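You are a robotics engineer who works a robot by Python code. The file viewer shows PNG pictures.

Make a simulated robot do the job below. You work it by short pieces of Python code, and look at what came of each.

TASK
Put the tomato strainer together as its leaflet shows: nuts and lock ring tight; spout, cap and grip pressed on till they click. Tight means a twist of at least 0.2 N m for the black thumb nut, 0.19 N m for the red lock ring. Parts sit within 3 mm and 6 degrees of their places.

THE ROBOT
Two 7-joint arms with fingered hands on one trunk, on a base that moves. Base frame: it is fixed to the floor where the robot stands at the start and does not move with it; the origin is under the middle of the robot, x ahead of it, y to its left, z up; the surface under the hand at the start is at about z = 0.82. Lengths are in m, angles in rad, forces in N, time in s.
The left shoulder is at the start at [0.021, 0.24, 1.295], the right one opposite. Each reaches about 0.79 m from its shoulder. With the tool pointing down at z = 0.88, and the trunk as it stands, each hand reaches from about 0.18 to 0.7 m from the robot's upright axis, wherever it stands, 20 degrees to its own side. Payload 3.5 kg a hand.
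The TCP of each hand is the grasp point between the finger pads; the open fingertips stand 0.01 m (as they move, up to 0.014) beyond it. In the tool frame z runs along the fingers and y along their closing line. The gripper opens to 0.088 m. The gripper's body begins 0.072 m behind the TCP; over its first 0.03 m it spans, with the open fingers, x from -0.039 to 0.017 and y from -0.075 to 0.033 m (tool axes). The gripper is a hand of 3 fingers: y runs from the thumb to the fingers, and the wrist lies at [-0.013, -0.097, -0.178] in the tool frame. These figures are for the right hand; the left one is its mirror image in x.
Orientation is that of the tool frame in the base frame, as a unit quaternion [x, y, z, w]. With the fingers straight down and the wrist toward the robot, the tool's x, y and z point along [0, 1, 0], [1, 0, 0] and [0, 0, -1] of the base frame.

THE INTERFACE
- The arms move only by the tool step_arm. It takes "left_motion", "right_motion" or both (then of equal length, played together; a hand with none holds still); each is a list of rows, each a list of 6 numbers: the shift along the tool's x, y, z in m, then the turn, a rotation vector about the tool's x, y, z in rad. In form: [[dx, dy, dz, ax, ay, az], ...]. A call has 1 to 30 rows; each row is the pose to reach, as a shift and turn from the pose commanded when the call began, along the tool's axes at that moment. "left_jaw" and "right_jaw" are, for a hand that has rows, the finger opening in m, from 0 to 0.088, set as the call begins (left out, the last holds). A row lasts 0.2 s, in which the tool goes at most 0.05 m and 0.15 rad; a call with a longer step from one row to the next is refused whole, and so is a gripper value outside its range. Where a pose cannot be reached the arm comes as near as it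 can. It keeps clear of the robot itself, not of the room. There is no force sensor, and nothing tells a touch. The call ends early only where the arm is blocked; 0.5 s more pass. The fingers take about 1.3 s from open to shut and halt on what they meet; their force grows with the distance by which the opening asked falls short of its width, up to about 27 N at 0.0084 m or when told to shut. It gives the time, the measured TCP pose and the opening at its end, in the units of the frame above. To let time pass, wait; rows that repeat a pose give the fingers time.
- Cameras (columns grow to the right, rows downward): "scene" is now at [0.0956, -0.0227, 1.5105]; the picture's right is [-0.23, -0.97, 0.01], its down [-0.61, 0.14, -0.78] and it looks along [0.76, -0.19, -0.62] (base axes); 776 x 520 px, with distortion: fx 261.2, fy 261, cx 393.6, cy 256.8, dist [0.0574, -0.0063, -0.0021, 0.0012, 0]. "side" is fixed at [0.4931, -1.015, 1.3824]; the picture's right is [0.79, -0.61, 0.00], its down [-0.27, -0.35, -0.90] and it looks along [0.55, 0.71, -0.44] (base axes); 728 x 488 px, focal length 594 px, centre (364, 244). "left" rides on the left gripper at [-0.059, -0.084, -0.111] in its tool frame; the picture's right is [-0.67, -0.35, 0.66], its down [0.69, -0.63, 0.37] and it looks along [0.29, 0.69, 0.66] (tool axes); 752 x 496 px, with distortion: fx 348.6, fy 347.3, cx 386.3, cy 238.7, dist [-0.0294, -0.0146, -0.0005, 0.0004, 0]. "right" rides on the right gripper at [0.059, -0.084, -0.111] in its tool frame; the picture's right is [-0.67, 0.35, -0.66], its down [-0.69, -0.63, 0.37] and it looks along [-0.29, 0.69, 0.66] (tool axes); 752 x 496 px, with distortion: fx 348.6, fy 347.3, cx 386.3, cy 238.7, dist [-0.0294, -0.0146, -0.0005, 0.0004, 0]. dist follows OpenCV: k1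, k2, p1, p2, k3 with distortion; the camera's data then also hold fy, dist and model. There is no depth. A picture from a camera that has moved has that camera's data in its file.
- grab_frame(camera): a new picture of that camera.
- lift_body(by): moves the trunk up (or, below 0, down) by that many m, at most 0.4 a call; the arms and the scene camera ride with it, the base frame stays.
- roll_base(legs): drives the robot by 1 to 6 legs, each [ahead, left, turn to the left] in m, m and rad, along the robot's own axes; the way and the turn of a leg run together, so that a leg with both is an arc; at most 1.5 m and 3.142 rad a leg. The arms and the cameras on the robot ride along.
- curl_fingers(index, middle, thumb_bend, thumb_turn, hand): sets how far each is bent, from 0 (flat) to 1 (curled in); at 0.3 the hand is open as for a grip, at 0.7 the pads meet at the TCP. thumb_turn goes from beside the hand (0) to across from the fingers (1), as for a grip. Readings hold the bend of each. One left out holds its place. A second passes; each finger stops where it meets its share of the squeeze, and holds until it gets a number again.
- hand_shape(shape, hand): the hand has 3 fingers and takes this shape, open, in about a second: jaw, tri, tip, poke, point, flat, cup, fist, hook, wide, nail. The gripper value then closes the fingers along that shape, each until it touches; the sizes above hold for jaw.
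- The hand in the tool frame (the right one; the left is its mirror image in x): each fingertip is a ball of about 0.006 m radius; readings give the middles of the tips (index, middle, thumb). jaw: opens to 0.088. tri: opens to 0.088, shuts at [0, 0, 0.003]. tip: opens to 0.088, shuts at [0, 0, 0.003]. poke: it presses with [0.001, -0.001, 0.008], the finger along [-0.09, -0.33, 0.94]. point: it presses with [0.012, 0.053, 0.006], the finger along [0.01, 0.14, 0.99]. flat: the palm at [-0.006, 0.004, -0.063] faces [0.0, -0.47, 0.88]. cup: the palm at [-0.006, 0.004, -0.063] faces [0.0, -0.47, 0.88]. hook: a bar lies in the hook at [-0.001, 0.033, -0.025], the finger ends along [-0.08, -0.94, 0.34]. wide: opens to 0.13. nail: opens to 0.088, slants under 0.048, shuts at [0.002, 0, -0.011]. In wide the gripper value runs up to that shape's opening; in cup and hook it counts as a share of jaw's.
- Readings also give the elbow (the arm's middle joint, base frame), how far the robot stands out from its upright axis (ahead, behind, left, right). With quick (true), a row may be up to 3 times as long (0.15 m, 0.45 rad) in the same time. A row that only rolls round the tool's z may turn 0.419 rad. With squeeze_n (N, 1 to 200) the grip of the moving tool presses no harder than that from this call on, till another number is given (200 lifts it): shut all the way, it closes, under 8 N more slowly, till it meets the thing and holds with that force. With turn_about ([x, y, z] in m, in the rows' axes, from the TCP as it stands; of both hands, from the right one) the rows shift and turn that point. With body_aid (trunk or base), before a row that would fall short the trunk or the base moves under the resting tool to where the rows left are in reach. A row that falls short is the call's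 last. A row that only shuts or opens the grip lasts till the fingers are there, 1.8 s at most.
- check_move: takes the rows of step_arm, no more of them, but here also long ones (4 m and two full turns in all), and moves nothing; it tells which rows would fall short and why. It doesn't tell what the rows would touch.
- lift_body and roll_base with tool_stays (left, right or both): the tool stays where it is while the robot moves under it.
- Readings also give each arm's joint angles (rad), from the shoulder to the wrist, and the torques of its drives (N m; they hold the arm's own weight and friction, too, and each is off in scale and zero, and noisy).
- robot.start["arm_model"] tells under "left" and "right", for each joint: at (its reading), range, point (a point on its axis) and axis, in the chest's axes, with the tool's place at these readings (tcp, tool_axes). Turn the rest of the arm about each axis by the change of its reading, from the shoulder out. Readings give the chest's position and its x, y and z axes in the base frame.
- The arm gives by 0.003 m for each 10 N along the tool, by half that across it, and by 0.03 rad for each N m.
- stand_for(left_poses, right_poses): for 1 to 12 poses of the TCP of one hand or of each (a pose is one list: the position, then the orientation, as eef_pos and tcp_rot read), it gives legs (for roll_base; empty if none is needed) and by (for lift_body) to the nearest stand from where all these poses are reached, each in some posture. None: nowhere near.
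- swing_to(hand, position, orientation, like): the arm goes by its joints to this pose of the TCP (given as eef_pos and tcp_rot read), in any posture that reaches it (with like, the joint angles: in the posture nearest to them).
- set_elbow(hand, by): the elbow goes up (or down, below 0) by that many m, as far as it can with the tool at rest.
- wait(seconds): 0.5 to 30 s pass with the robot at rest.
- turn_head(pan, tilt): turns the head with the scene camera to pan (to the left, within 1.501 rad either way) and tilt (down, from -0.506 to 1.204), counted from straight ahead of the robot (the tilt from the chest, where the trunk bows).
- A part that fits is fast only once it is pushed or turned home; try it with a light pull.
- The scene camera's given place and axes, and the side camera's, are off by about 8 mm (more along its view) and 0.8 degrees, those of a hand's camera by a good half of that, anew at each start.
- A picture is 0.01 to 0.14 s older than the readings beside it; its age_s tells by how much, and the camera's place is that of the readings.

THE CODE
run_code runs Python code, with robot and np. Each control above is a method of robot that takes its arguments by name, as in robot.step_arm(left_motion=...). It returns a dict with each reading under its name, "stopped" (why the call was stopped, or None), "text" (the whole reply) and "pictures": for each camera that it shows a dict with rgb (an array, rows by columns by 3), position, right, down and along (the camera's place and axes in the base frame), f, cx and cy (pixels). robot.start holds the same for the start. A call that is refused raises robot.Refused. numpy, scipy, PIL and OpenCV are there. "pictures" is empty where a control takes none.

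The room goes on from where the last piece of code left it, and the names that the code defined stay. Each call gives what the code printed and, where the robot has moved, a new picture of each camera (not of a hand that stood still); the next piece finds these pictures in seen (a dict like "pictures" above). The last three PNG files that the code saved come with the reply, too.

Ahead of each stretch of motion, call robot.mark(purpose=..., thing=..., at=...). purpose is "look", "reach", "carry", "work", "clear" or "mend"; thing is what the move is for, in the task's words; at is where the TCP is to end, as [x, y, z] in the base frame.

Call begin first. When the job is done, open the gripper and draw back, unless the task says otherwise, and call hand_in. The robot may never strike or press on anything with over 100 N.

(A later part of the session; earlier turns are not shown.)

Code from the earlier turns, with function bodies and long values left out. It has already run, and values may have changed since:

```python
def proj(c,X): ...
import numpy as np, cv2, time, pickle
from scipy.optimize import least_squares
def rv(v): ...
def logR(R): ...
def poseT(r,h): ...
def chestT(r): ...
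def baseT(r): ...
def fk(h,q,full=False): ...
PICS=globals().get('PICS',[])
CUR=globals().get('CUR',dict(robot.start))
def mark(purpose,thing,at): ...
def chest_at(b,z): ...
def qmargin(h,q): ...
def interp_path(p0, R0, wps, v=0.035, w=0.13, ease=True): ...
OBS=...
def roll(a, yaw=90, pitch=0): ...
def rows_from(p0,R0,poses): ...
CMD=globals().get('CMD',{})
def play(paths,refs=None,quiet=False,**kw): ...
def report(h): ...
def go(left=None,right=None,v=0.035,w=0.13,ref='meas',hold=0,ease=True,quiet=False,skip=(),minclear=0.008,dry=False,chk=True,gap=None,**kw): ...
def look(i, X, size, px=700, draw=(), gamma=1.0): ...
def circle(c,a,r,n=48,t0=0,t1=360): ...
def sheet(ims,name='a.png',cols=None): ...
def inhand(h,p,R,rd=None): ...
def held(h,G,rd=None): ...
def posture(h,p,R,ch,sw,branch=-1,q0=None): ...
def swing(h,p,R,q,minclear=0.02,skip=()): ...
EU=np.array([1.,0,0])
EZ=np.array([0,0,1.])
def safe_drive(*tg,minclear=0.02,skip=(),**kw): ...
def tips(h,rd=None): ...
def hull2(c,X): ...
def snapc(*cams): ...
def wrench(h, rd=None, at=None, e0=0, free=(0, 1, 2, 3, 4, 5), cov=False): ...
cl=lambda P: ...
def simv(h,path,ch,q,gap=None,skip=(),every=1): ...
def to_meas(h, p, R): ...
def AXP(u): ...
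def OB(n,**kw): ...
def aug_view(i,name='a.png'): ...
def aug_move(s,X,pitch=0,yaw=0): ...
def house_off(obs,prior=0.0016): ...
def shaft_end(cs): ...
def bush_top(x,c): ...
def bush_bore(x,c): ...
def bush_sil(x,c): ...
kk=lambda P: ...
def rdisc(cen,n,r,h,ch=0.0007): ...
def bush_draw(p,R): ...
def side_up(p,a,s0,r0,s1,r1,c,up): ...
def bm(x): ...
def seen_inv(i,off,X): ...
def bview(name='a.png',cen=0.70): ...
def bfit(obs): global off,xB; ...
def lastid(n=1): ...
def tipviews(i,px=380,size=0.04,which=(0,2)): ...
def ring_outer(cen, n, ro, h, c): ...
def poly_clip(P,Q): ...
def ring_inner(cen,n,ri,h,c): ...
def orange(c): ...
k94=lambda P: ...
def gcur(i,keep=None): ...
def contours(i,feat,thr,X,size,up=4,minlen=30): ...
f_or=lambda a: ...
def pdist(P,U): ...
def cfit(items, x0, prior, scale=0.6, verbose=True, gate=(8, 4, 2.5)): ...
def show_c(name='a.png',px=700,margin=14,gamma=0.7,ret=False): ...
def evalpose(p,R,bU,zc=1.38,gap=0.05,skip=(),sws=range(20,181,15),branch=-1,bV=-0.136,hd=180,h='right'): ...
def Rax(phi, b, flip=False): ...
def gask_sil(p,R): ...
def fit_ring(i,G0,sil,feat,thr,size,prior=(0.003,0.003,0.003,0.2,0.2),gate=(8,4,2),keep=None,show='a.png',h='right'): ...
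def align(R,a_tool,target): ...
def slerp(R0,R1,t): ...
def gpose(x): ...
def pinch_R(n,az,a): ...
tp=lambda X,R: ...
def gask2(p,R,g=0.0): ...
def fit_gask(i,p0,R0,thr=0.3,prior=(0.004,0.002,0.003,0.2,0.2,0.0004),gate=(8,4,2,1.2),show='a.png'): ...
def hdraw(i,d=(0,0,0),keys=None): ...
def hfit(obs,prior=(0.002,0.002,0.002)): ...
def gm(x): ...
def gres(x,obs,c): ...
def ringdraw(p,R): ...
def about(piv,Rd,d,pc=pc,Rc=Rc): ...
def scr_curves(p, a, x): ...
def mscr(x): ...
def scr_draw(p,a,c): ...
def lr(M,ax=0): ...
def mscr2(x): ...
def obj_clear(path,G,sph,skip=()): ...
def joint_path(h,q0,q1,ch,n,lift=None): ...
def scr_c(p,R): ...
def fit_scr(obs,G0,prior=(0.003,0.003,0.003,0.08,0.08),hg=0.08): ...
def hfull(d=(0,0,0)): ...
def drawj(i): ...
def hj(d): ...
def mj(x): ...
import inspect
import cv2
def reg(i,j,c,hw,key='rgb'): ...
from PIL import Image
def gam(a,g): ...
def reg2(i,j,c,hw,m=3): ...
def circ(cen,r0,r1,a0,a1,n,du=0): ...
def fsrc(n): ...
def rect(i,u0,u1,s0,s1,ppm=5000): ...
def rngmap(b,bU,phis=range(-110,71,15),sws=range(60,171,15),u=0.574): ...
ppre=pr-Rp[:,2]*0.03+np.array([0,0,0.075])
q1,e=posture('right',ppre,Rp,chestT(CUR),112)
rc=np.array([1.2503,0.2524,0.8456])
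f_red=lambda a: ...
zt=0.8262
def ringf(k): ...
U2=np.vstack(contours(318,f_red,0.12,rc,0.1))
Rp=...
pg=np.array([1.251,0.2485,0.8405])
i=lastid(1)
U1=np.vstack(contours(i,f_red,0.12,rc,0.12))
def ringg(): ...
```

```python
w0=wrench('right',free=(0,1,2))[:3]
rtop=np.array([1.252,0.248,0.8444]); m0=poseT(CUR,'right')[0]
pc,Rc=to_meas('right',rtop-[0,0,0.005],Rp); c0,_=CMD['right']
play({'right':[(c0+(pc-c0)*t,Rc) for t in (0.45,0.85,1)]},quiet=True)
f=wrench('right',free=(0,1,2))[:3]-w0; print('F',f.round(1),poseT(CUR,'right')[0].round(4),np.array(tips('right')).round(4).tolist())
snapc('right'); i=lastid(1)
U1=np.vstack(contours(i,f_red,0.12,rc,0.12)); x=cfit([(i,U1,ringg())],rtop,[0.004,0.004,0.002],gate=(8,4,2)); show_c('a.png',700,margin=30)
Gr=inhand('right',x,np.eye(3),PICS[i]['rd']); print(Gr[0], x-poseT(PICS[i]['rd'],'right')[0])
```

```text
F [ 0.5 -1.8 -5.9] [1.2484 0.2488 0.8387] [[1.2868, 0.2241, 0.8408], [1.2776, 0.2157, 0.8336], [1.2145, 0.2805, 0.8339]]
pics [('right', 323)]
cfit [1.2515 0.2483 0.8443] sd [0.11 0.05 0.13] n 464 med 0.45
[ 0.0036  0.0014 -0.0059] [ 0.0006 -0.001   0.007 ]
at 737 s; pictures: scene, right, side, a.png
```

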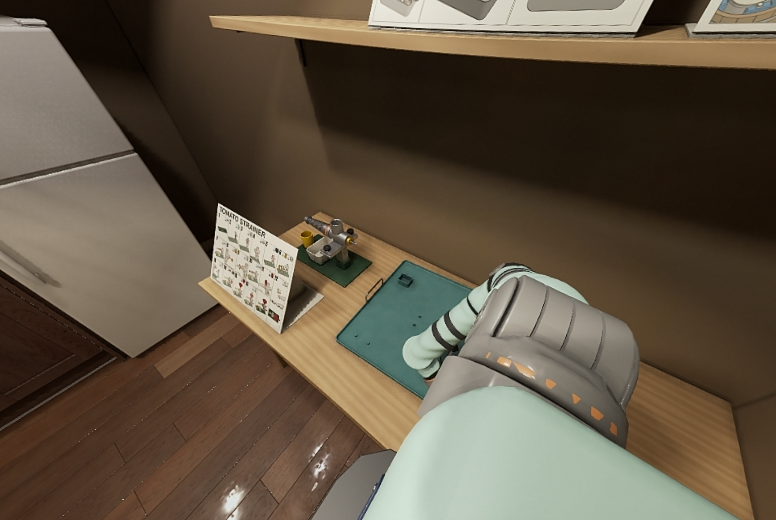

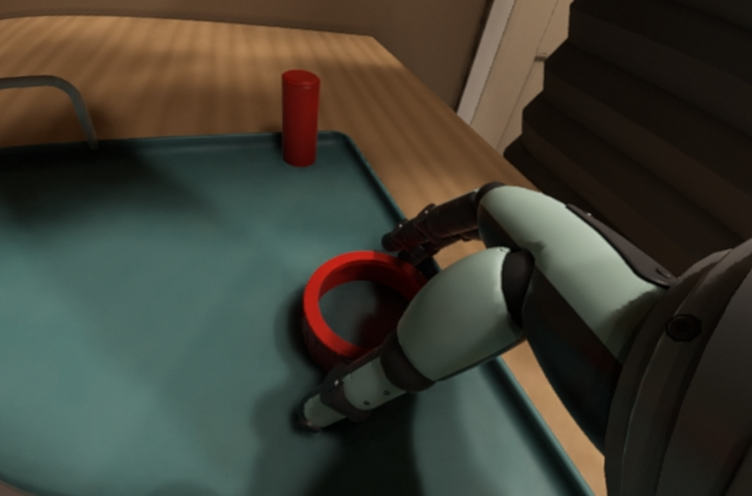

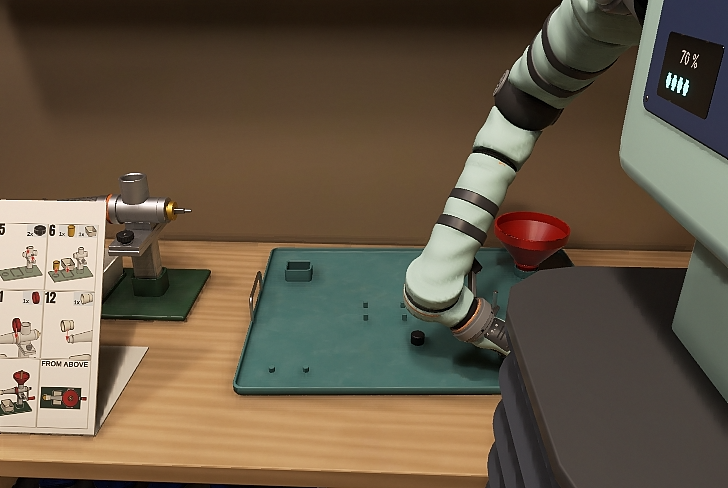

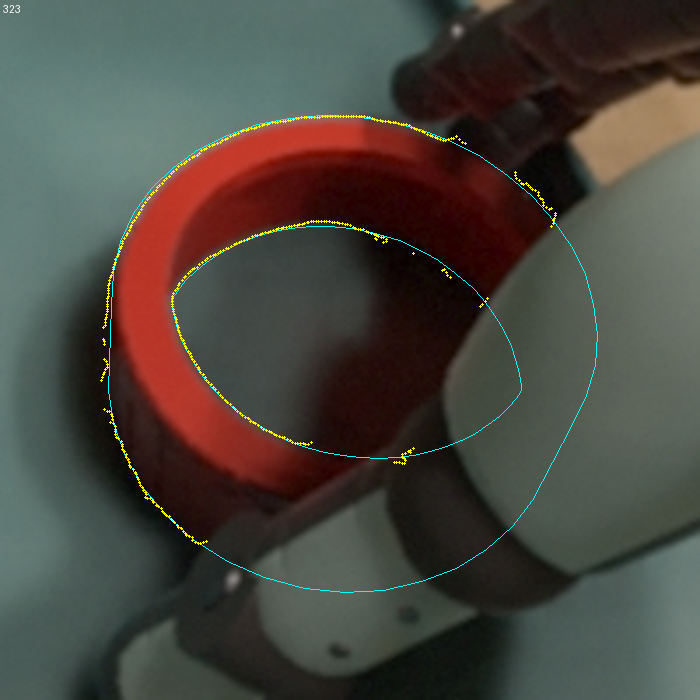

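```python
p,R=CMD['right']; p1=p+[0,0,0.0013]
play({'right':[(p1,R)]*6},quiet=True,right_jaw=0.05,squeeze_n=13)
print('gap',CUR['right_finger_gap'],(wrench('right',free=(0,1,2))[:3]-w0).round(1),np.array(tips('right')).round(4).tolist())
OBS.pop('ring')
mark('carry','red lock ring',AXP(0.565))
play({'right':[(p1+[0,0,z],R) for z in (0.005,0.015,0.035,0.06,0.08)]},quiet=True)
print('gap',CUR['right_finger_gap'])
snapc('right'); i=lastid(1)
def sil_ring(p,R): 
    n=R[:,2]; return [lambda c:ring_outer(p,n,0.0302,0.0185,c),lambda c:poly_clip(hull2(c,circle(p,n,0.0232,72)),hull2(c,circle(p-n*0.0185,n,0.0252,72)))]
G0=(Gr[0]+Gr[1][:,2]*-0.001,Gr[1]); print(G0[0],G0[1][:,2])
Gr2=fit_ring(i,G0,sil_ring,f_red,0.2,0.12)
```

```text
gap 0.0527 [-0.8  0.9 -2.4] [[1.2784, 0.2319, 0.8394], [1.2713, 0.2224, 0.8323], [1.227, 0.2708, 0.8346]]
gap 0.052
pics [('right', 324)]
[ 0.0031  0.0014 -0.0051] [ 0.5676  0.0448 -0.8221]
cfit [-0.0018  0.0009  0.0003 -0.0343 -0.0642] sd [0.07 0.07 0.08 6.09 5.3 ] n 479 med 0.50
in hand [ 0.0012  0.0022 -0.0047] n_tool [ 0.554 -0.026 -0.832] world [1.2528 0.2462 0.9222] axis [-0.059  0.03   0.998]
at 740 s; pictures: scene, right, side, a.png
```

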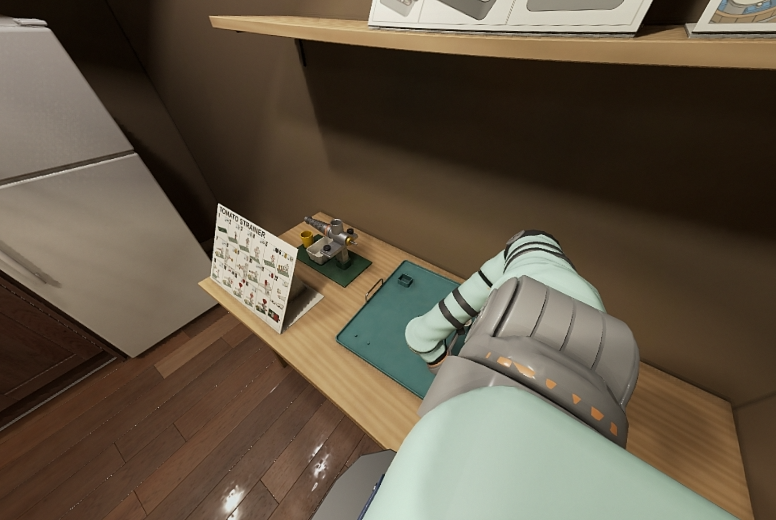

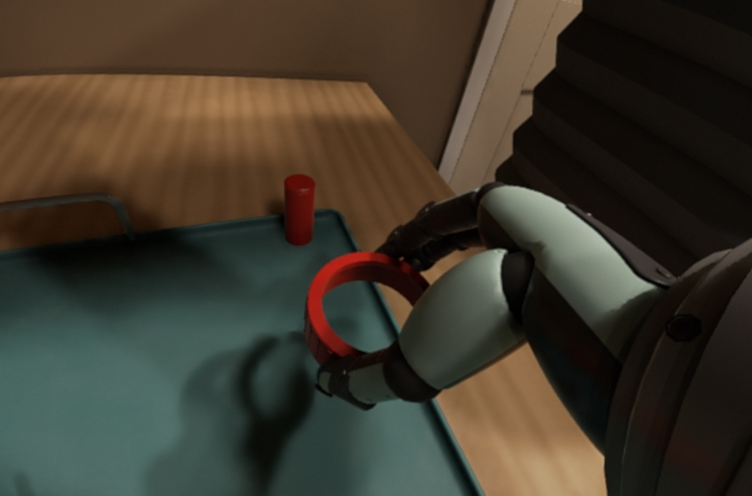

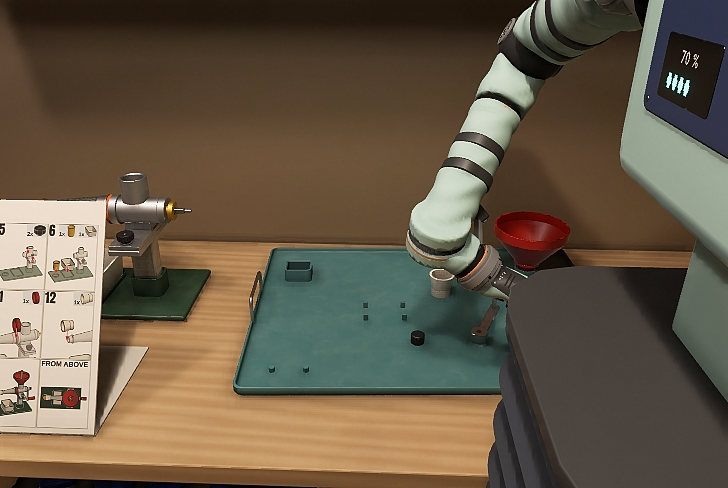

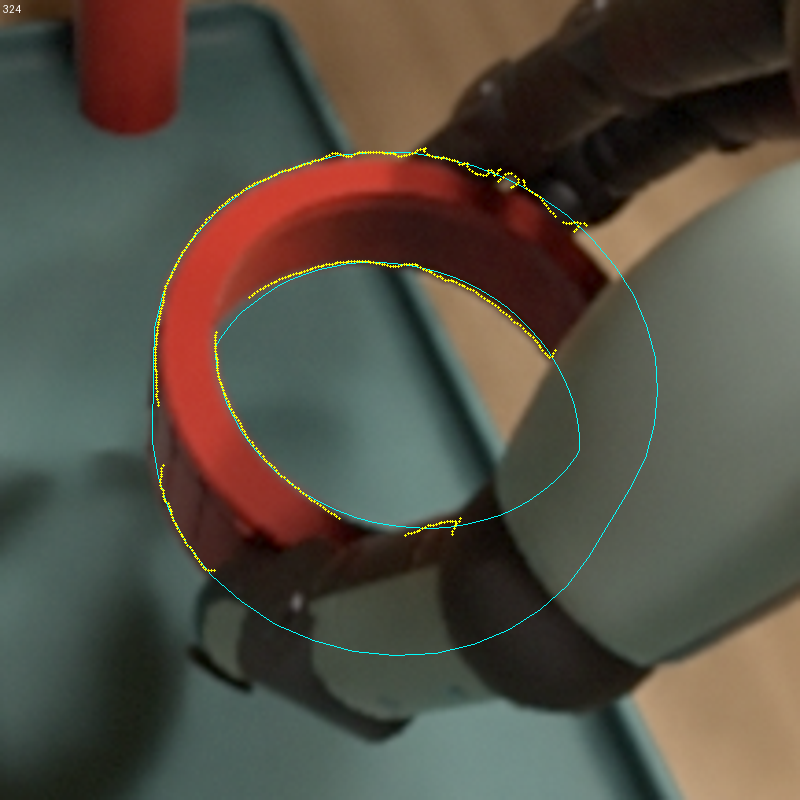

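```python
from scipy.ndimage import map_coordinates, gaussian_filter
from matplotlib.path import Path as MPath
```

```text
Traceback (most recent call last):
  File "code393", line 2, in <module>
    from matplotlib.path import Path as MPath
ModuleNotFoundError: No module named 'matplotlib'
at 740 s; pictures: none, as the robot has not moved
```

```python
from scipy.ndimage import map_coordinates, gaussian_filter
from PIL import ImageDraw
_GI={}
def gimg(i,s=0.7):
    if (i,s) not in _GI: _GI[(i,s)]=gaussian_filter(255*(PICS[i]['rgb']/255.)**0.7,(s,s,0))
    return _GI[(i,s)]
def edges(i,Pp,rng,gmin=2.5):
    Tn=np.gradient(Pp,axis=0); N=np.c_[-Tn[:,1],Tn[:,0]]; N/=np.linalg.norm(N,axis=1)[:,None]+1e-9
    s=np.arange(-rng-0.5,rng+0.51,0.25); Q=Pp[:,None]+s[None,:,None]*N[:,None]; I=gimg(i)
    V=np.stack([map_coordinates(I[...,k],[Q[...,1],Q[...,0]],order=1,mode='nearest') for k in range(3)],-1)
    g=np.linalg.norm(V[:,4:]-V[:,:-4],axis=2); ss=s[2:-2]; k=g.argmax(1); ok=(k>0)&(k<len(ss)-1)&(g.max(1)>gmin); k=np.clip(k,1,len(ss)-2); r=np.arange(len(k))
    a,b,c=g[r,k-1],g[r,k],g[r,k+1]; d=ss[k]+0.25*0.5*(a-c)/np.minimum(a-2*b+c,-1e-6)
    H,W=I.shape[:2]; ok&=(Pp[:,0]>3)&(Pp[:,0]<W-4)&(Pp[:,1]>3)&(Pp[:,1]<H-4)
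    return Pp+d[:,None]*N,N,ok
LE={}
def efit(items,x0,prior,rngs=(4,3,2,1.5),sg=0.5,verbose=True,wt=0.5):
    # items: (pic, f(x)->Nx3 points, mask(px,X)->bool or None)
    x0=np.array(x0,float); x=x0.copy()
    for rg in rngs:
        E=[]
        for i,f,m in items:
            X=f(x); Pp=proj(PICS[i],X); Q,N,ok=edges(i,Pp,rg)
            if m is not None: ok&=m(Pp,X)
            E.append((Q,N,ok))
        def res(x):
            r=np.concatenate([((proj(PICS[i],f(x))-Q)*N).sum(1)[ok] for (i,f,m),(Q,N,ok) in zip(items,E)]); res.r=r; r=r/sg
            return np.r_[wt*np.sign(r)*np.sqrt(np.log1p(r**2)),(x-x0)/np.array(prior)]
        s=least_squares(res,x,x_scale=np.minimum(np.array(prior),1e-2)); x=s.x; res(x)
    sd=np.sqrt(np.diag(np.linalg.pinv(s.jac.T@s.jac))); LE.update(items=items,E=E,x=x)
    if verbose: print('efit',np.round(x,4),'sd',np.round(sd*1e3,2),'n',len(res.r),'med %.2f'%np.median(np.abs(res.r)))
    return x
def show_e(name='a.png',px=800,margin=14,gamma=0.65):
    ims=[]
    for i in dict.fromkeys(it[0] for it in LE['items']):
        c=PICS[i]; L=[(proj(c,f(LE['x'])),e) for (j,f,m),e in zip(LE['items'],LE['E']) if j==i]; A=np.vstack([l[0] for l in L]); cen=(A.min(0)+A.max(0))/2; r=(A.max(0)-A.min(0)).max()/2+margin; x0,y0=np.floor(cen-r).astype(int); n=int(2*r)+1; s=px/n
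        im=Image.fromarray(gam(c['rgb'],gamma)).crop((x0,y0,x0+n,y0+n)).resize((px,px),Image.BICUBIC); d=ImageDraw.Draw(im); T=lambda P:[tuple(((p-[x0,y0])+0.5)*s) for p in P]
        for Pp,(Q,N,ok) in L:
            for p in T(Pp): d.ellipse([p[0]-.7,p[1]-.7,p[0]+.7,p[1]+.7],fill=(0,255,255))
            for p in T(Q[ok]): d.ellipse([p[0]-1.2,p[1]-1.2,p[0]+1.2,p[1]+1.2],fill=(255,255,0))
        d.text((3,3),'%d x0 %d y0 %d s %.2f'%(i,x0,y0,s),fill=(255,255,255)); ims.append(im)
    W=Image.new('RGB',(px*len(ims),px))
    for k,im in enumerate(ims): W.paste(im,(k*px,0))
    W.save(name)
def circR(p,R,r,dz=0,n=120,t0=0,t1=360):
    t=np.radians(np.linspace(t0,t1,n)); return p+R[:,2]*dz+r*(np.cos(t)[:,None]*R[:,0]+np.sin(t)[:,None]*R[:,1])
def inpoly(P,poly): 
    pl=np.array(poly,np.float32); return np.array([cv2.pointPolygonTest(pl,(float(a),float(b)),False)>0 for a,b in P])
thumbP=[(296,400),(322,364),(345,352),(392,328),(408,296),(440,262),(520,230),(600,300),(600,496),(296,496)]
def ring_items(i,pose,dims):
    c=PICS[i]; cam=c['position']
    def facing(x,sign):
        def m(Pp,X):
            p,R=pose(LE.get('x0',x)); rad=X-p; rad-=np.outer(rad@R[:,2],R[:,2]); return (sign*((cam-X)*rad).sum(1)>0.0002)&~inpoly(Pp,thumbP)
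        return m
    nt=lambda Pp,X:~inpoly(Pp,thumbP)
    return [(i,lambda x:circR(*pose(x),dims(x)[0]),nt),(i,lambda x:circR(*pose(x),dims(x)[1]),nt),
            (i,lambda x:circR(*pose(x),dims(x)[2],-dims(x)[3]),lambda Pp,X:facing(np.zeros(12),-1)(Pp,X)&inpoly(Pp,proj(c,circR(*pose(np.zeros(12)),0.0215))))]
its=[]
for k,i in enumerate((323,322,318,321)):
    its+=ring_items(i,(lambda x,k=k:(np.array([1.2515,0.2483,0.8445])+np.r_[x[4+2*k:6+2*k],0],np.eye(3))),lambda x:np.array([0.0292,0.0236,0.0255,0.0185])+x[:4])[:3 if i!=318 else 3]
its=its[:6]
x=efit(its,np.zeros(12),[0.002]*4+[0.002]*8); dimsR=np.array([0.0292,0.0236,0.0255,0.0185])+x[:4]; print(dimsR); show_e('a.png',700)
rd=PICS[324]['rd']; Gx=lambda x:(Gr2[0]+x[:3],Gr[1]@rv([x[3],x[4],0]))
x=efit(ring_items(324,lambda x:held('right',Gx(x),rd),lambda x:dimsR),np.zeros(5),[0.003]*3+[0.1]*2); show_e('b.png',800); Gr3=Gx(x); print(Gr3[0],Gr3[1][:,2],held('right',Gr3,rd))
```

```text
efit [ 0.0004  0.0001  0.0011  0.0008 -0.0002 -0.0001  0.0002 -0.0008  0.      0.      0.      0.    ] sd [0.08 0.07 0.48 0.67 0.09 0.08 0.1  0.09 2.   2.   2.   2.  ] n 344 med 0.23
[0.0296 0.0237 0.0266 0.0193]
efit [ 0.0003 -0.001  -0.0017  0.0295 -0.0523] sd [0.21 0.52 0.74 7.82 6.05] n 170 med 0.22
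[ 0.0015  0.0012 -0.0064] [ 0.5204  0.0253 -0.8536] (array([1.2515, 0.2464, 0.9237]), array([[ 0.9989,  0.0004, -0.0472],
       [-0.002 ,  0.9994, -0.0338],
       [ 0.0471,  0.0339,  0.9983]]))
at 740 s; pictures: a.png, b.png
```

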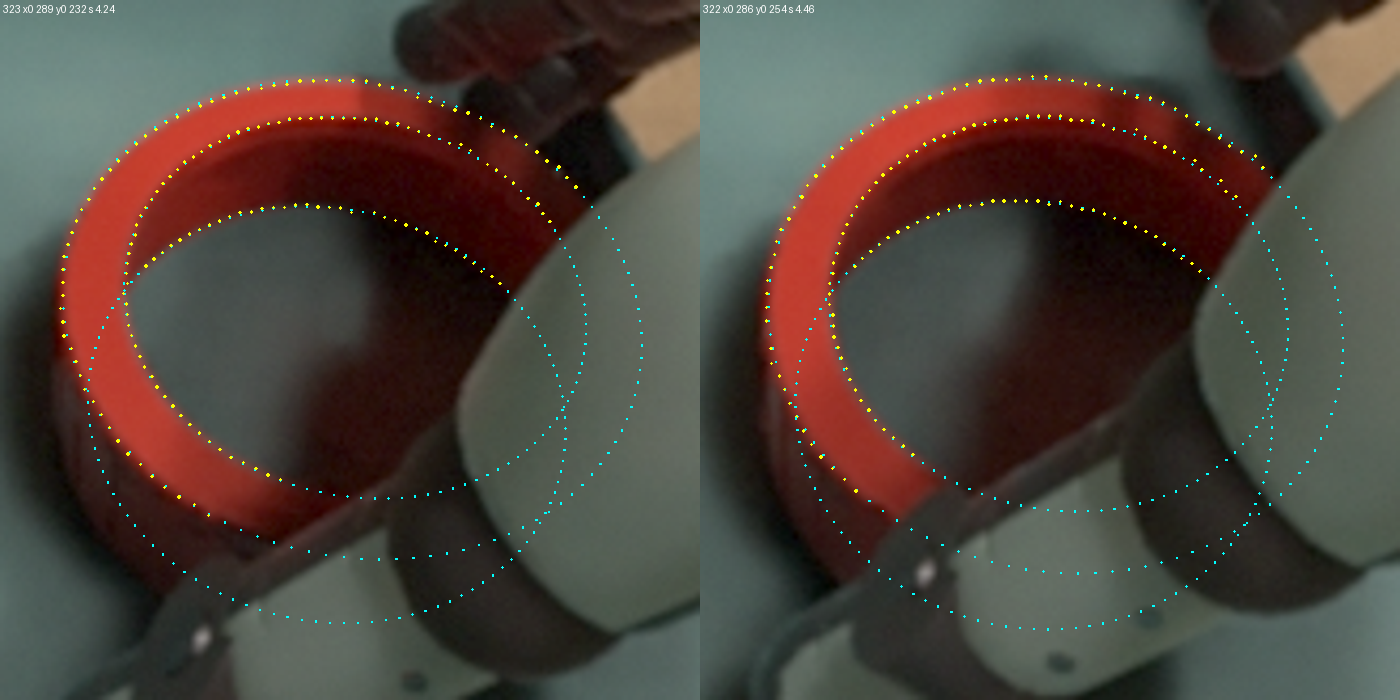

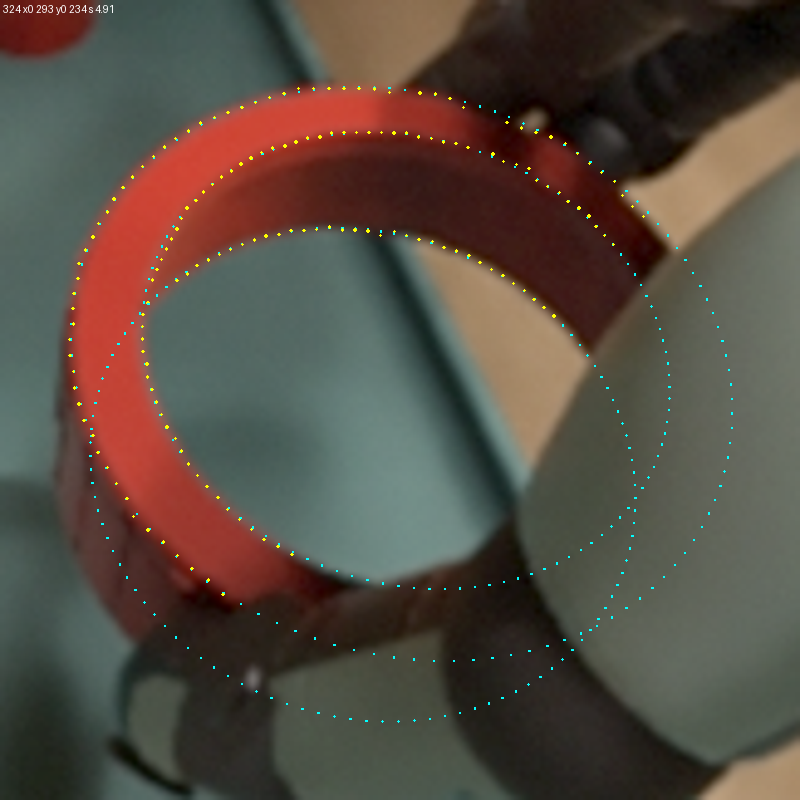

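```python
Gr=Gr3
def ring_pose(u,phi,G,dz=0,dv=0):
    T=align(Rax(phi,58),G[1][:,2],-EU); return AXP(u)+[0,dv,dz]-T@G[0],T
bUf=0.61; dU=baseT(CUR)[0]-bUf
for phi in (-65,-55,-45):
    pcar,Rcar=ring_pose(0.412,phi,Gr,dz=0.125); chf=chest_at(np.array([bUf,-0.136,180]),1.382)
    qc,e=posture('right',pcar,Rcar,chf,125); m=qmargin('right',qc); print(phi,qc.round(2),e,m.argmin()+1,m.min().round(2))
    path=interp_path(pcar,Rcar,[ring_pose(0.412,phi,Gr),ring_pose(0.562,phi,Gr),ring_pose(0.562,-25,Gr),ring_pose(0.562,10,Gr)])
    simv('right',path,chf,qc,gap=0.055,skip=('scrA','gasket','hCollar','hTube'),every=3)
```

```text
-65 [ 0.72  1.52 -1.32  1.14  2.6  -2.23  1.22] 5.724796356838376e-16 5 0.26
0 [0.418 0.443 1.098] e 0.000 [ 0.69  1.49 -1.32  1.1   2.56 -2.19  1.18] m j5 0.30 sw 126 scrD/finger 58 scrC/finger 84
3 [0.418 0.443 0.994] e 0.000 [ 0.59  1.18 -1.29  0.72  2.38 -2.02  0.96] m j5 0.48 sw 126 scrD/finger 17 cup/finger 54
6 [0.52  0.443 0.991] e 0.000 [ 0.33  1.46 -1.27  1.17  2.31 -1.73  0.93] m j5 0.55 sw 138 scrB/finger 4 scrC/finger 7
9 [0.568 0.443 0.99 ] e 0.000 [ 0.24  1.6  -1.31  1.46  2.08 -1.51  1.14] m j5 0.78 sw 147 scrB/finger 5 scrC/finger 5
12 [0.568 0.443 0.989] e 0.000 [ 0.3   1.62 -1.38  1.67  1.78 -1.59  1.72] m j4 0.84 sw 144 scrB/finger 5 scrC/finger 5
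15 [0.568 0.444 0.989] e 0.000 [ 0.36  1.54 -1.47  1.76  1.67 -1.89  2.31] m j7 0.69 sw 144 scrB/finger 5 scrC/finger 5
18 [0.568 0.444 0.988] e 0.000 [ 0.42  1.42 -1.58  1.73  1.76 -2.21  2.81] m j7 0.19 sw 144 scrB/finger 5 scrC/finger 5
-55 [ 0.75  1.57 -1.35  1.28  2.46 -2.16  1.36] 2.0758627472362768e-16 5 0.4
0 [0.418 0.443 1.098] e 0.000 [ 0.72  1.53 -1.35  1.25  2.43 -2.12  1.34] m j5 0.43 sw 126 scrD/finger 60 scrC/finger 87
3 [0.418 0.443 0.996] e 0.000 [ 0.6   1.27 -1.34  0.94  2.26 -1.93  1.16] m j5 0.60 sw 126 scrD/finger 16 cup/finger 59
6 [0.515 0.443 0.99 ] e 0.000 [ 0.38  1.5  -1.33  1.3   2.17 -1.66  1.13] m j5 0.69 sw 138 scrB/finger 5 scrC/finger 7
9 [0.568 0.443 0.99 ] e 0.000 [ 0.3   1.62 -1.38  1.55  1.95 -1.49  1.35] m j5 0.91 sw 147 scrB/finger 5 scrC/finger 5
12 [0.568 0.443 0.989] e 0.000 [ 0.35  1.6  -1.45  1.72  1.71 -1.67  1.94] m j4 0.80 sw 144 scrB/finger 5 scrC/finger 5
15 [0.568 0.444 0.989] e 0.000 [ 0.41  1.5  -1.55  1.76  1.69 -2.    2.51] m j7 0.49 sw 144 scrB/finger 5 scrC/finger 5
17 [0.568 0.444 0.988] e 0.000 [ 0.45  1.42 -1.62  1.73  1.76 -2.19  2.81] m j7 0.20 sw 144 scrB/finger 5 scrC/finger 5
-45 [ 0.79  1.6  -1.39  1.39  2.35 -2.14  1.54] 5.096874212847861e-16 5 0.51
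0 [0.418 0.443 1.098] e 0.000 [ 0.76  1.56 -1.39  1.36  2.32 -2.09  1.51] m j5 0.55 sw 126 scrD/finger 64 shelf/upper 86
3 [0.418 0.443 0.998] e 0.000 [ 0.63  1.32 -1.38  1.1   2.15 -1.89  1.37] m j5 0.71 sw 129 scrD/finger 16 scrC/finger 59
6 [0.51  0.443 0.99 ] e 0.000 [ 0.44  1.52 -1.39  1.41  2.04 -1.65  1.36] m j5 0.82 sw 138 scrB/finger 7 scrC/finger 7
9 [0.568 0.443 0.989] e 0.000 [ 0.35  1.63 -1.44  1.63  1.84 -1.52  1.57] m j4 0.88 sw 147 scrB/finger 5 scrC/finger 5
12 [0.568 0.443 0.989] e 0.000 [ 0.4   1.57 -1.51  1.75  1.68 -1.76  2.14] m j4 0.77 sw 144 scrB/finger 5 scrC/finger 5
15 [0.568 0.444 0.988] e 0.000 [ 0.46  1.45 -1.63  1.75  1.73 -2.11  2.71] m j7 0.29 sw 147 scrB/finger 5 scrC/finger 5
16 [0.568 0.444 0.988] e 0.000 [ 0.48  1.42 -1.65  1.73  1.76 -2.17  2.8 ] m j7 0.20 sw 147 scrB/finger 5 scrC/finger 5
at 740 s; pictures: none, as the robot has not moved
```

```python
phi0=-60
pcar,Rcar=ring_pose(0.412,phi0,Gr,dz=0.125)
pc2=pcar+[dU,0,0]
qc,e=posture('right',pc2,Rcar,chestT(CUR),125); print(qc.round(2),e)
p,R=CMD['right']
play({'right':[(p+[0,0,0.012],R),(p+[0,0,0.03],R)]},quiet=True,right_jaw=0.044,squeeze_n=13); print(CUR['right_finger_gap'])
q0=np.array(CUR['right_joint angles']); jp=joint_path('right',q0,qc,chestT(CUR),24)
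print(obj_clear(jp,Gr,[(0,0,-0.01,0.033)]))
swing('right',pc2,Rcar,qc,minclear=0.012); print(CUR['right_finger_gap'])
if CUR['right_finger_gap']>0.048:
    safe_drive([bUf-0.008,-0.136,180],minclear=0.012)
snapc('right','side')
```

```text
[ 0.75  1.59 -1.35  1.25  2.53 -2.16  1.27] 5.818283620174072e-16
0.0513
tray 88 table 95 pin 107
swing right shelf/upper 86 tray/finger 111 table/finger 118 grip/finger 120 mid [1.1712 0.3725 1.0225]
Traceback (most recent call last):
  File "code396", line 9, in <module>
    swing('right',pc2,Rcar,qc,minclear=0.012); print(CUR['right_finger_gap'])
    ~~~~~^^^^^^^^^^^^^^^^^^^^^^^^^^^^^^^^^^^^
Refused: it found no way there; nothing moved
at 741 s; pictures: scene, right, side
```

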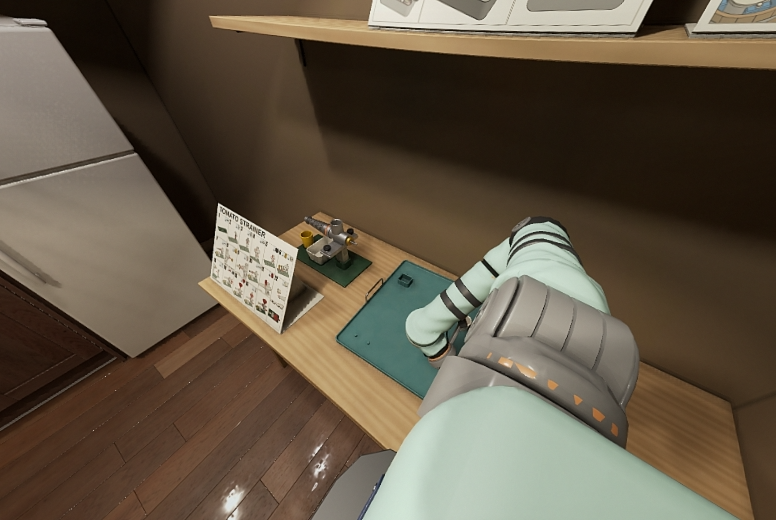

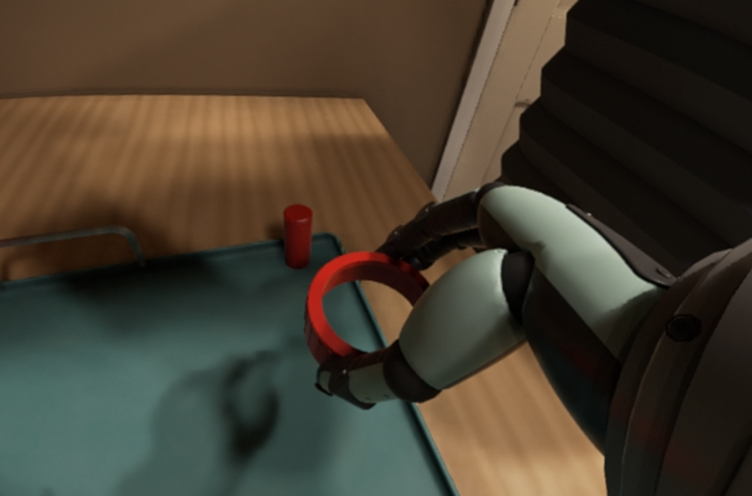

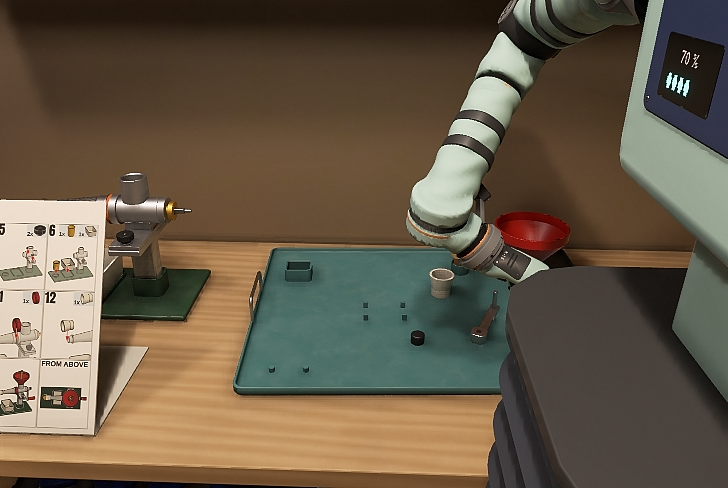

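```python
def split_play(h,path,ref=None,maxdeg=150,**kw):
    ref=ref or CMD[h]; CMD[h]=ref; k0=0
    while k0<len(path):
        k=k0; R0=CMD[h][1]
        while k<len(path) and k-k0<30 and np.degrees(np.linalg.norm(logR(R0.T@path[k][1])))<maxdeg: k+=1
        if k<len(path) and len(path)-k<4 and k-k0>8: k-=4
        r=play({h:path[k0:k]},quiet=True,**kw); kw={a:b for a,b in kw.items() if not a.endswith('_jaw')}; k0=k
        if r['stopped'] or 'short' in r['text']: report(h); return False
    report(h); return True
def jpath(h,q1,goal=None,v=0.035,w=0.14,q0=None,ch=None,start=None):
    q0=np.array(CUR[h+'_joint angles']) if q0 is None else q0; ch=ch or chestT(CUR)
    c,C=ch; wp=[]
    for t in np.linspace(0,1,17)[1:]:
        pp,RR=fk(h,q0+(q1-q0)*t); wp.append((c+C@pp,C@RR))
    if goal is not None: wp[-1]=goal
    return interp_path(*(start or CMD[h]),wp,v,w)
path=jpath('right',qc,(pc2,Rcar)); print(len(path))
simv('right',path,chestT(CUR),np.array(CUR['right_joint angles']),gap=0.055,every=5)
print(robot.check_move(right_motion=rows_from(*CMD['right'],path[:15]))['text'][:120])
ok=split_play('right',path); print(ok,CUR['right_finger_gap'])
if ok and CUR['right_finger_gap']>0.048:
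    safe_drive([bUf-0.008,-0.136,180],minclear=0.012)
snapc('right','side')
```

```text
23
0 [1.248 0.257 0.95 ] e 0.000 [ 0.16  1.34 -1.18  1.99  2.02 -1.72 -1.  ] m j4 0.53 sw 120 tray/finger 109 table/finger 116
5 [1.213 0.322 0.98 ] e 0.000 [ 0.32  1.4  -1.25  1.82  2.14 -1.81 -0.49] m j4 0.69 sw 123 tray/finger 124 table/finger 131
10 [1.176 0.368 1.018] e 0.000 [ 0.47  1.46 -1.31  1.65  2.26 -1.89  0.03] m j5 0.61 sw 126 pin/finger 133 shelf/upper 139
15 [1.136 0.402 1.059] e 0.000 [ 0.63  1.52 -1.38  1.48  2.38 -1.98  0.55] m j5 0.49 sw 129 shelf/upper 113 pusher/finger 142
20 [1.096 0.433 1.102] e 0.000 [ 0.79  1.57 -1.45  1.3   2.5  -2.08  1.08] m j5 0.36 sw 129 shelf/upper 88 pusher/finger 145
22 [1.084 0.443 1.115] e 0.000 [ 0.84  1.59 -1.47  1.25  2.53 -2.11  1.24] m j5 0.33 sw 129 shelf/upper 81 wall/wrist 141
every row is in reach
right fingertips at the last pose, as now bent (base frame): [[1.127, -0.433, 1.022], [1.133, -0.4
right t 747.0 [1.0813 0.4455 1.1164] dp [-2.5  2.8  1. ] dr [-7. -2.  5.] gap 0.049 elb [1.169 0.391 1.405] q [ 0.84  1.6  -1.47  1.25  2.54 -2.12  1.23] chz 1.383
True 0.049
drive left fridge/finger 493 wallR/upper 514 table/thumb 632
drive right hNeck/finger 45 shelf/upper 73 gasket/finger 76
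base margin 0.007
base [  0.5975  -0.1259 178.1985]
pics [('right', 325), ('side', 326)]
at 751 s; pictures: scene, right, left, side
```

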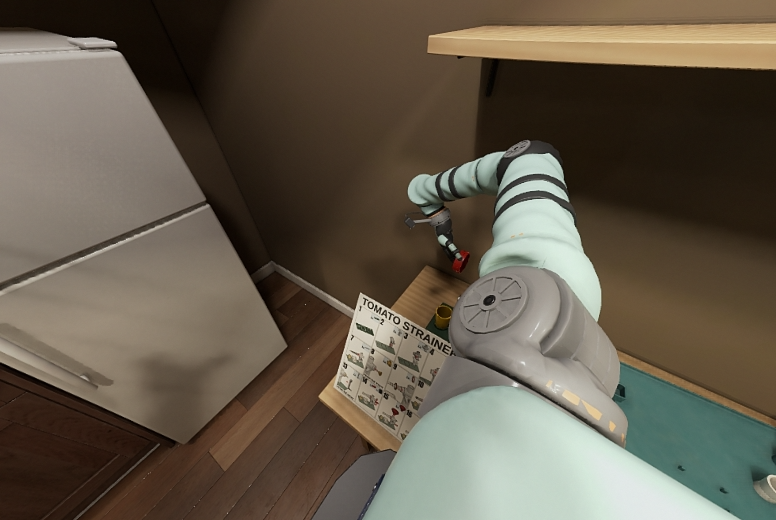

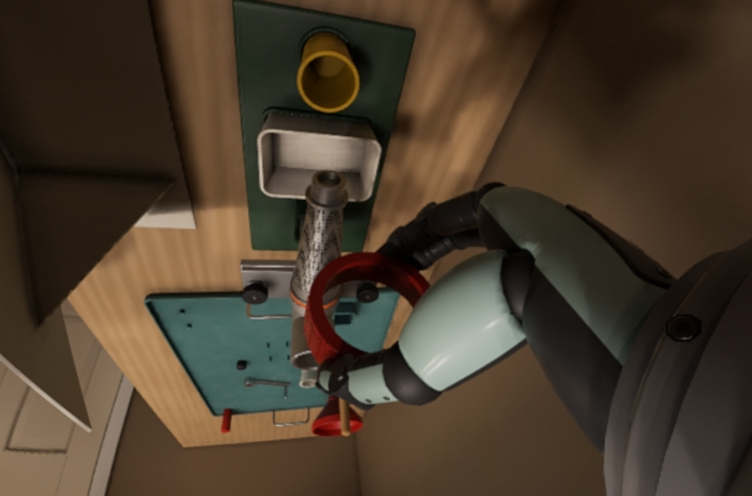

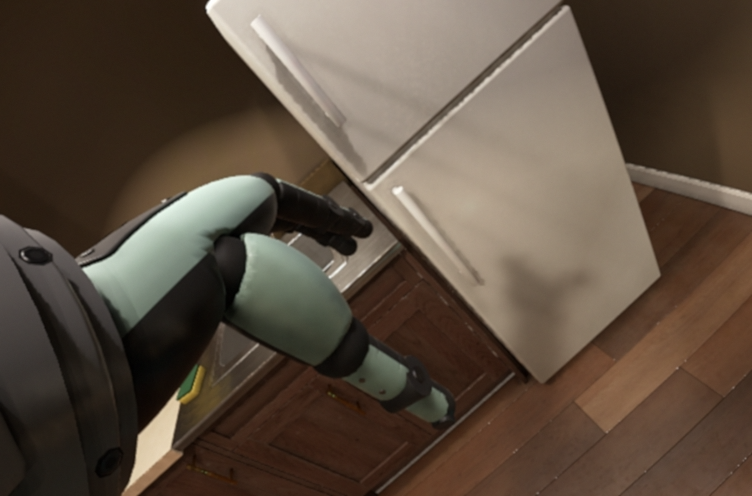

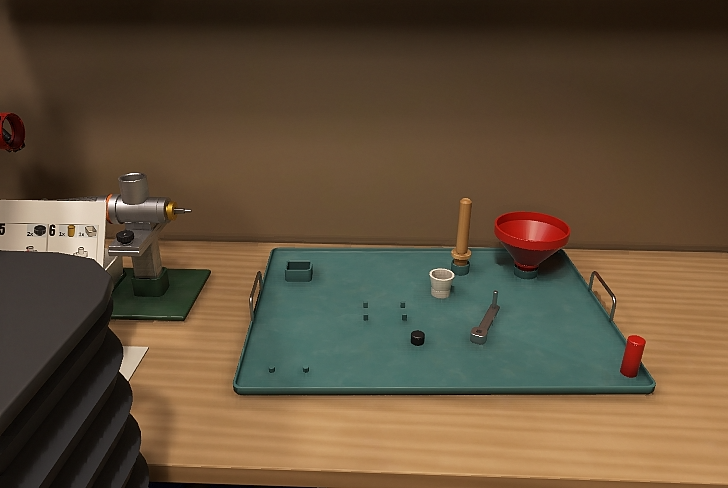

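```python
print(CUR['right_finger_gap']); t,T=poseT(CUR,'right'); print(((np.array(tips('right'))-t)@T).round(4).tolist())
def fit_ringe(i,G0,prior=(0.003,0.003,0.003,0.1,0.1),show='b.png'):
    rd=PICS[i]['rd']; Gx=lambda x:(G0[0]+x[:3],G0[1]@rv([x[3],x[4],0]))
    x=efit(ring_items(i,lambda x:held('right',Gx(x),rd),lambda x:dimsR),np.zeros(5),prior)
    if show: show_e(show,800,margin=30)
    G=Gx(x); p,R=held('right',G,rd); print('in hand',G[0].round(4),G[1][:,2].round(3),'world',p.round(4),'axis',R[:,2].round(3)); return G
Gr4=fit_ringe(325,Gr)
t_=np.array(tips('right',PICS[325]['rd'])); p,R=held('right',Gr4,PICS[325]['rd']); L=(t_-p)@R; print('tips in ring frame r,h',np.c_[np.linalg.norm(L[:,:2],axis=1),L[:,2],np.degrees(np.arctan2(L[:,1],L[:,0]))].round(4))
sheet([look(325,AXP(0.5),0.16,800,gamma=0.6,draw=scr_draw(AXP(0.573),-EU,PICS[325])),look(326,p,0.12,800,gamma=0.6,draw=[circR(p,R,0.0296),circR(p,R,0.0296,-0.019),circR(p,R,0.0266,-0.019)])],'a.png',cols=2)
```

```text
0.0497
[[0.0047, 0.0318, 0.0034], [-0.0078, 0.0322, 0.0027], [0.0, -0.0315, 0.0017]]
efit [-0.0006  0.0017  0.0018  0.0031  0.0001] sd [0.26 0.64 0.91 9.15 6.84] n 165 med 0.46
in hand [ 0.0009  0.0029 -0.0046] [ 0.518  0.027 -0.855] world [0.4139 0.46   1.1145] axis [-1.     0.027  0.   ]
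tips in ring frame r,h [[  0.03    -0.0041 -27.165 ]
 [  0.0298  -0.01   -48.4989]
 [  0.0343  -0.0068 134.1941]]
at 751 s; pictures: b.png, a.png
```

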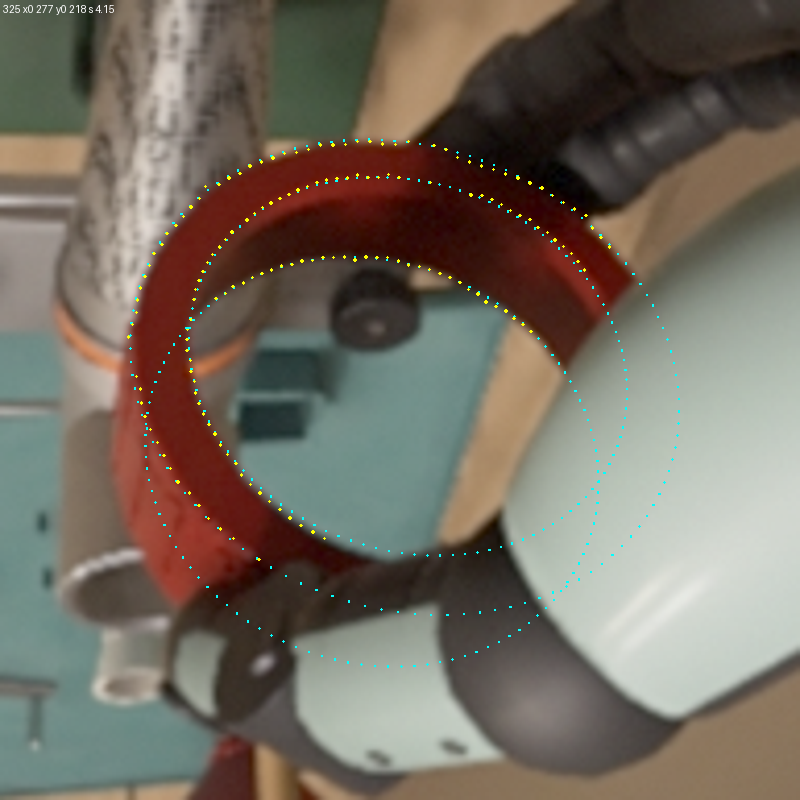

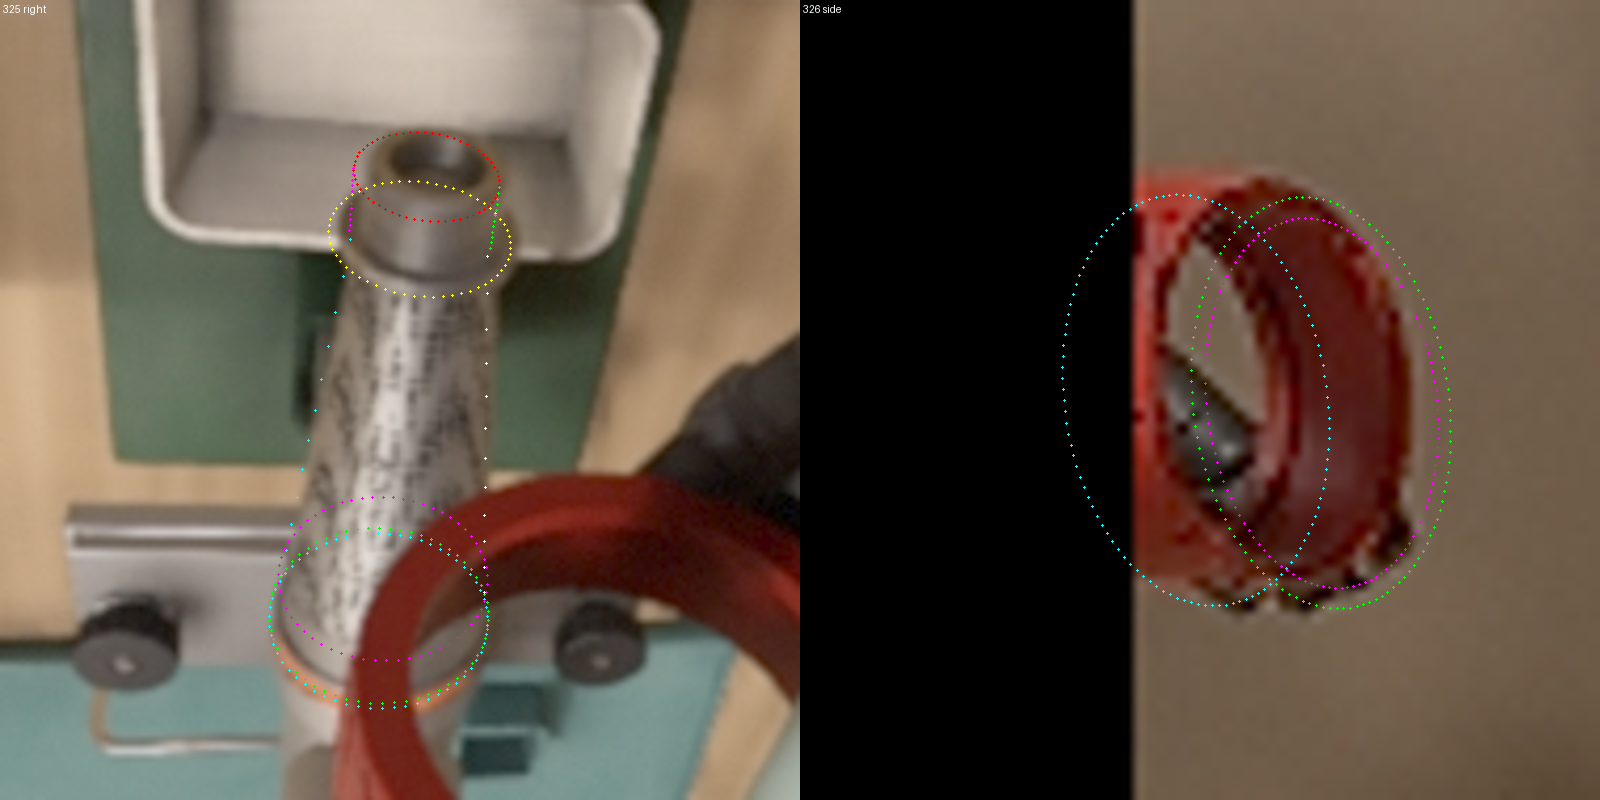

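```python
Gr=((Gr[0]+Gr4[0])/2,Gr4[1])
dv=0.0012
go(right=[ring_pose(0.408,phi0,Gr,dz=0.04,dv=dv),ring_pose(0.408,phi0,Gr,dv=dv)],ref='meas',v=0.03,skip=('scr',),gap=0.055)
snapc('right'); i=lastid(1)
Gr5=fit_ringe(i,Gr)
p,R=held('right',Gr5,PICS[i]['rd'])
sheet([look(i,AXP(0.46),0.1,900,gamma=0.6,draw=scr_draw(AXP(0.573),-EU,PICS[i]))],'a.png',cols=1)
```

```text
right n 6 err 0.0000 margin j5 0.35 | q [ 0.68  1.29 -1.46  0.97  2.35 -1.86  1.06] elb [0.465 0.383 1.317] | cup/finger 54 shelf/upper 84 dishB/finger 84 bracketL/fore 86
right t 752.8 [0.4099 0.4422 0.9929] dp [-3.5 -1.5  1.7] dr [ 1. -3. -3.] gap 0.0497 elb [0.461 0.382 1.318] q [ 0.68  1.3  -1.46  0.99  2.35 -1.87  1.08] chz 1.381
pics [('right', 327)]
efit [-0.0008  0.0007  0.0005  0.0129 -0.0171] sd [0.26 0.66 0.93 9.5  7.86] n 152 med 0.43
in hand [ 0.0004  0.0028 -0.0051] [ 0.5    0.023 -0.866] world [0.4065 0.4442 0.9904] axis [-1.     0.018  0.012]
at 753 s; pictures: scene, right, side, b.png, a.png
```

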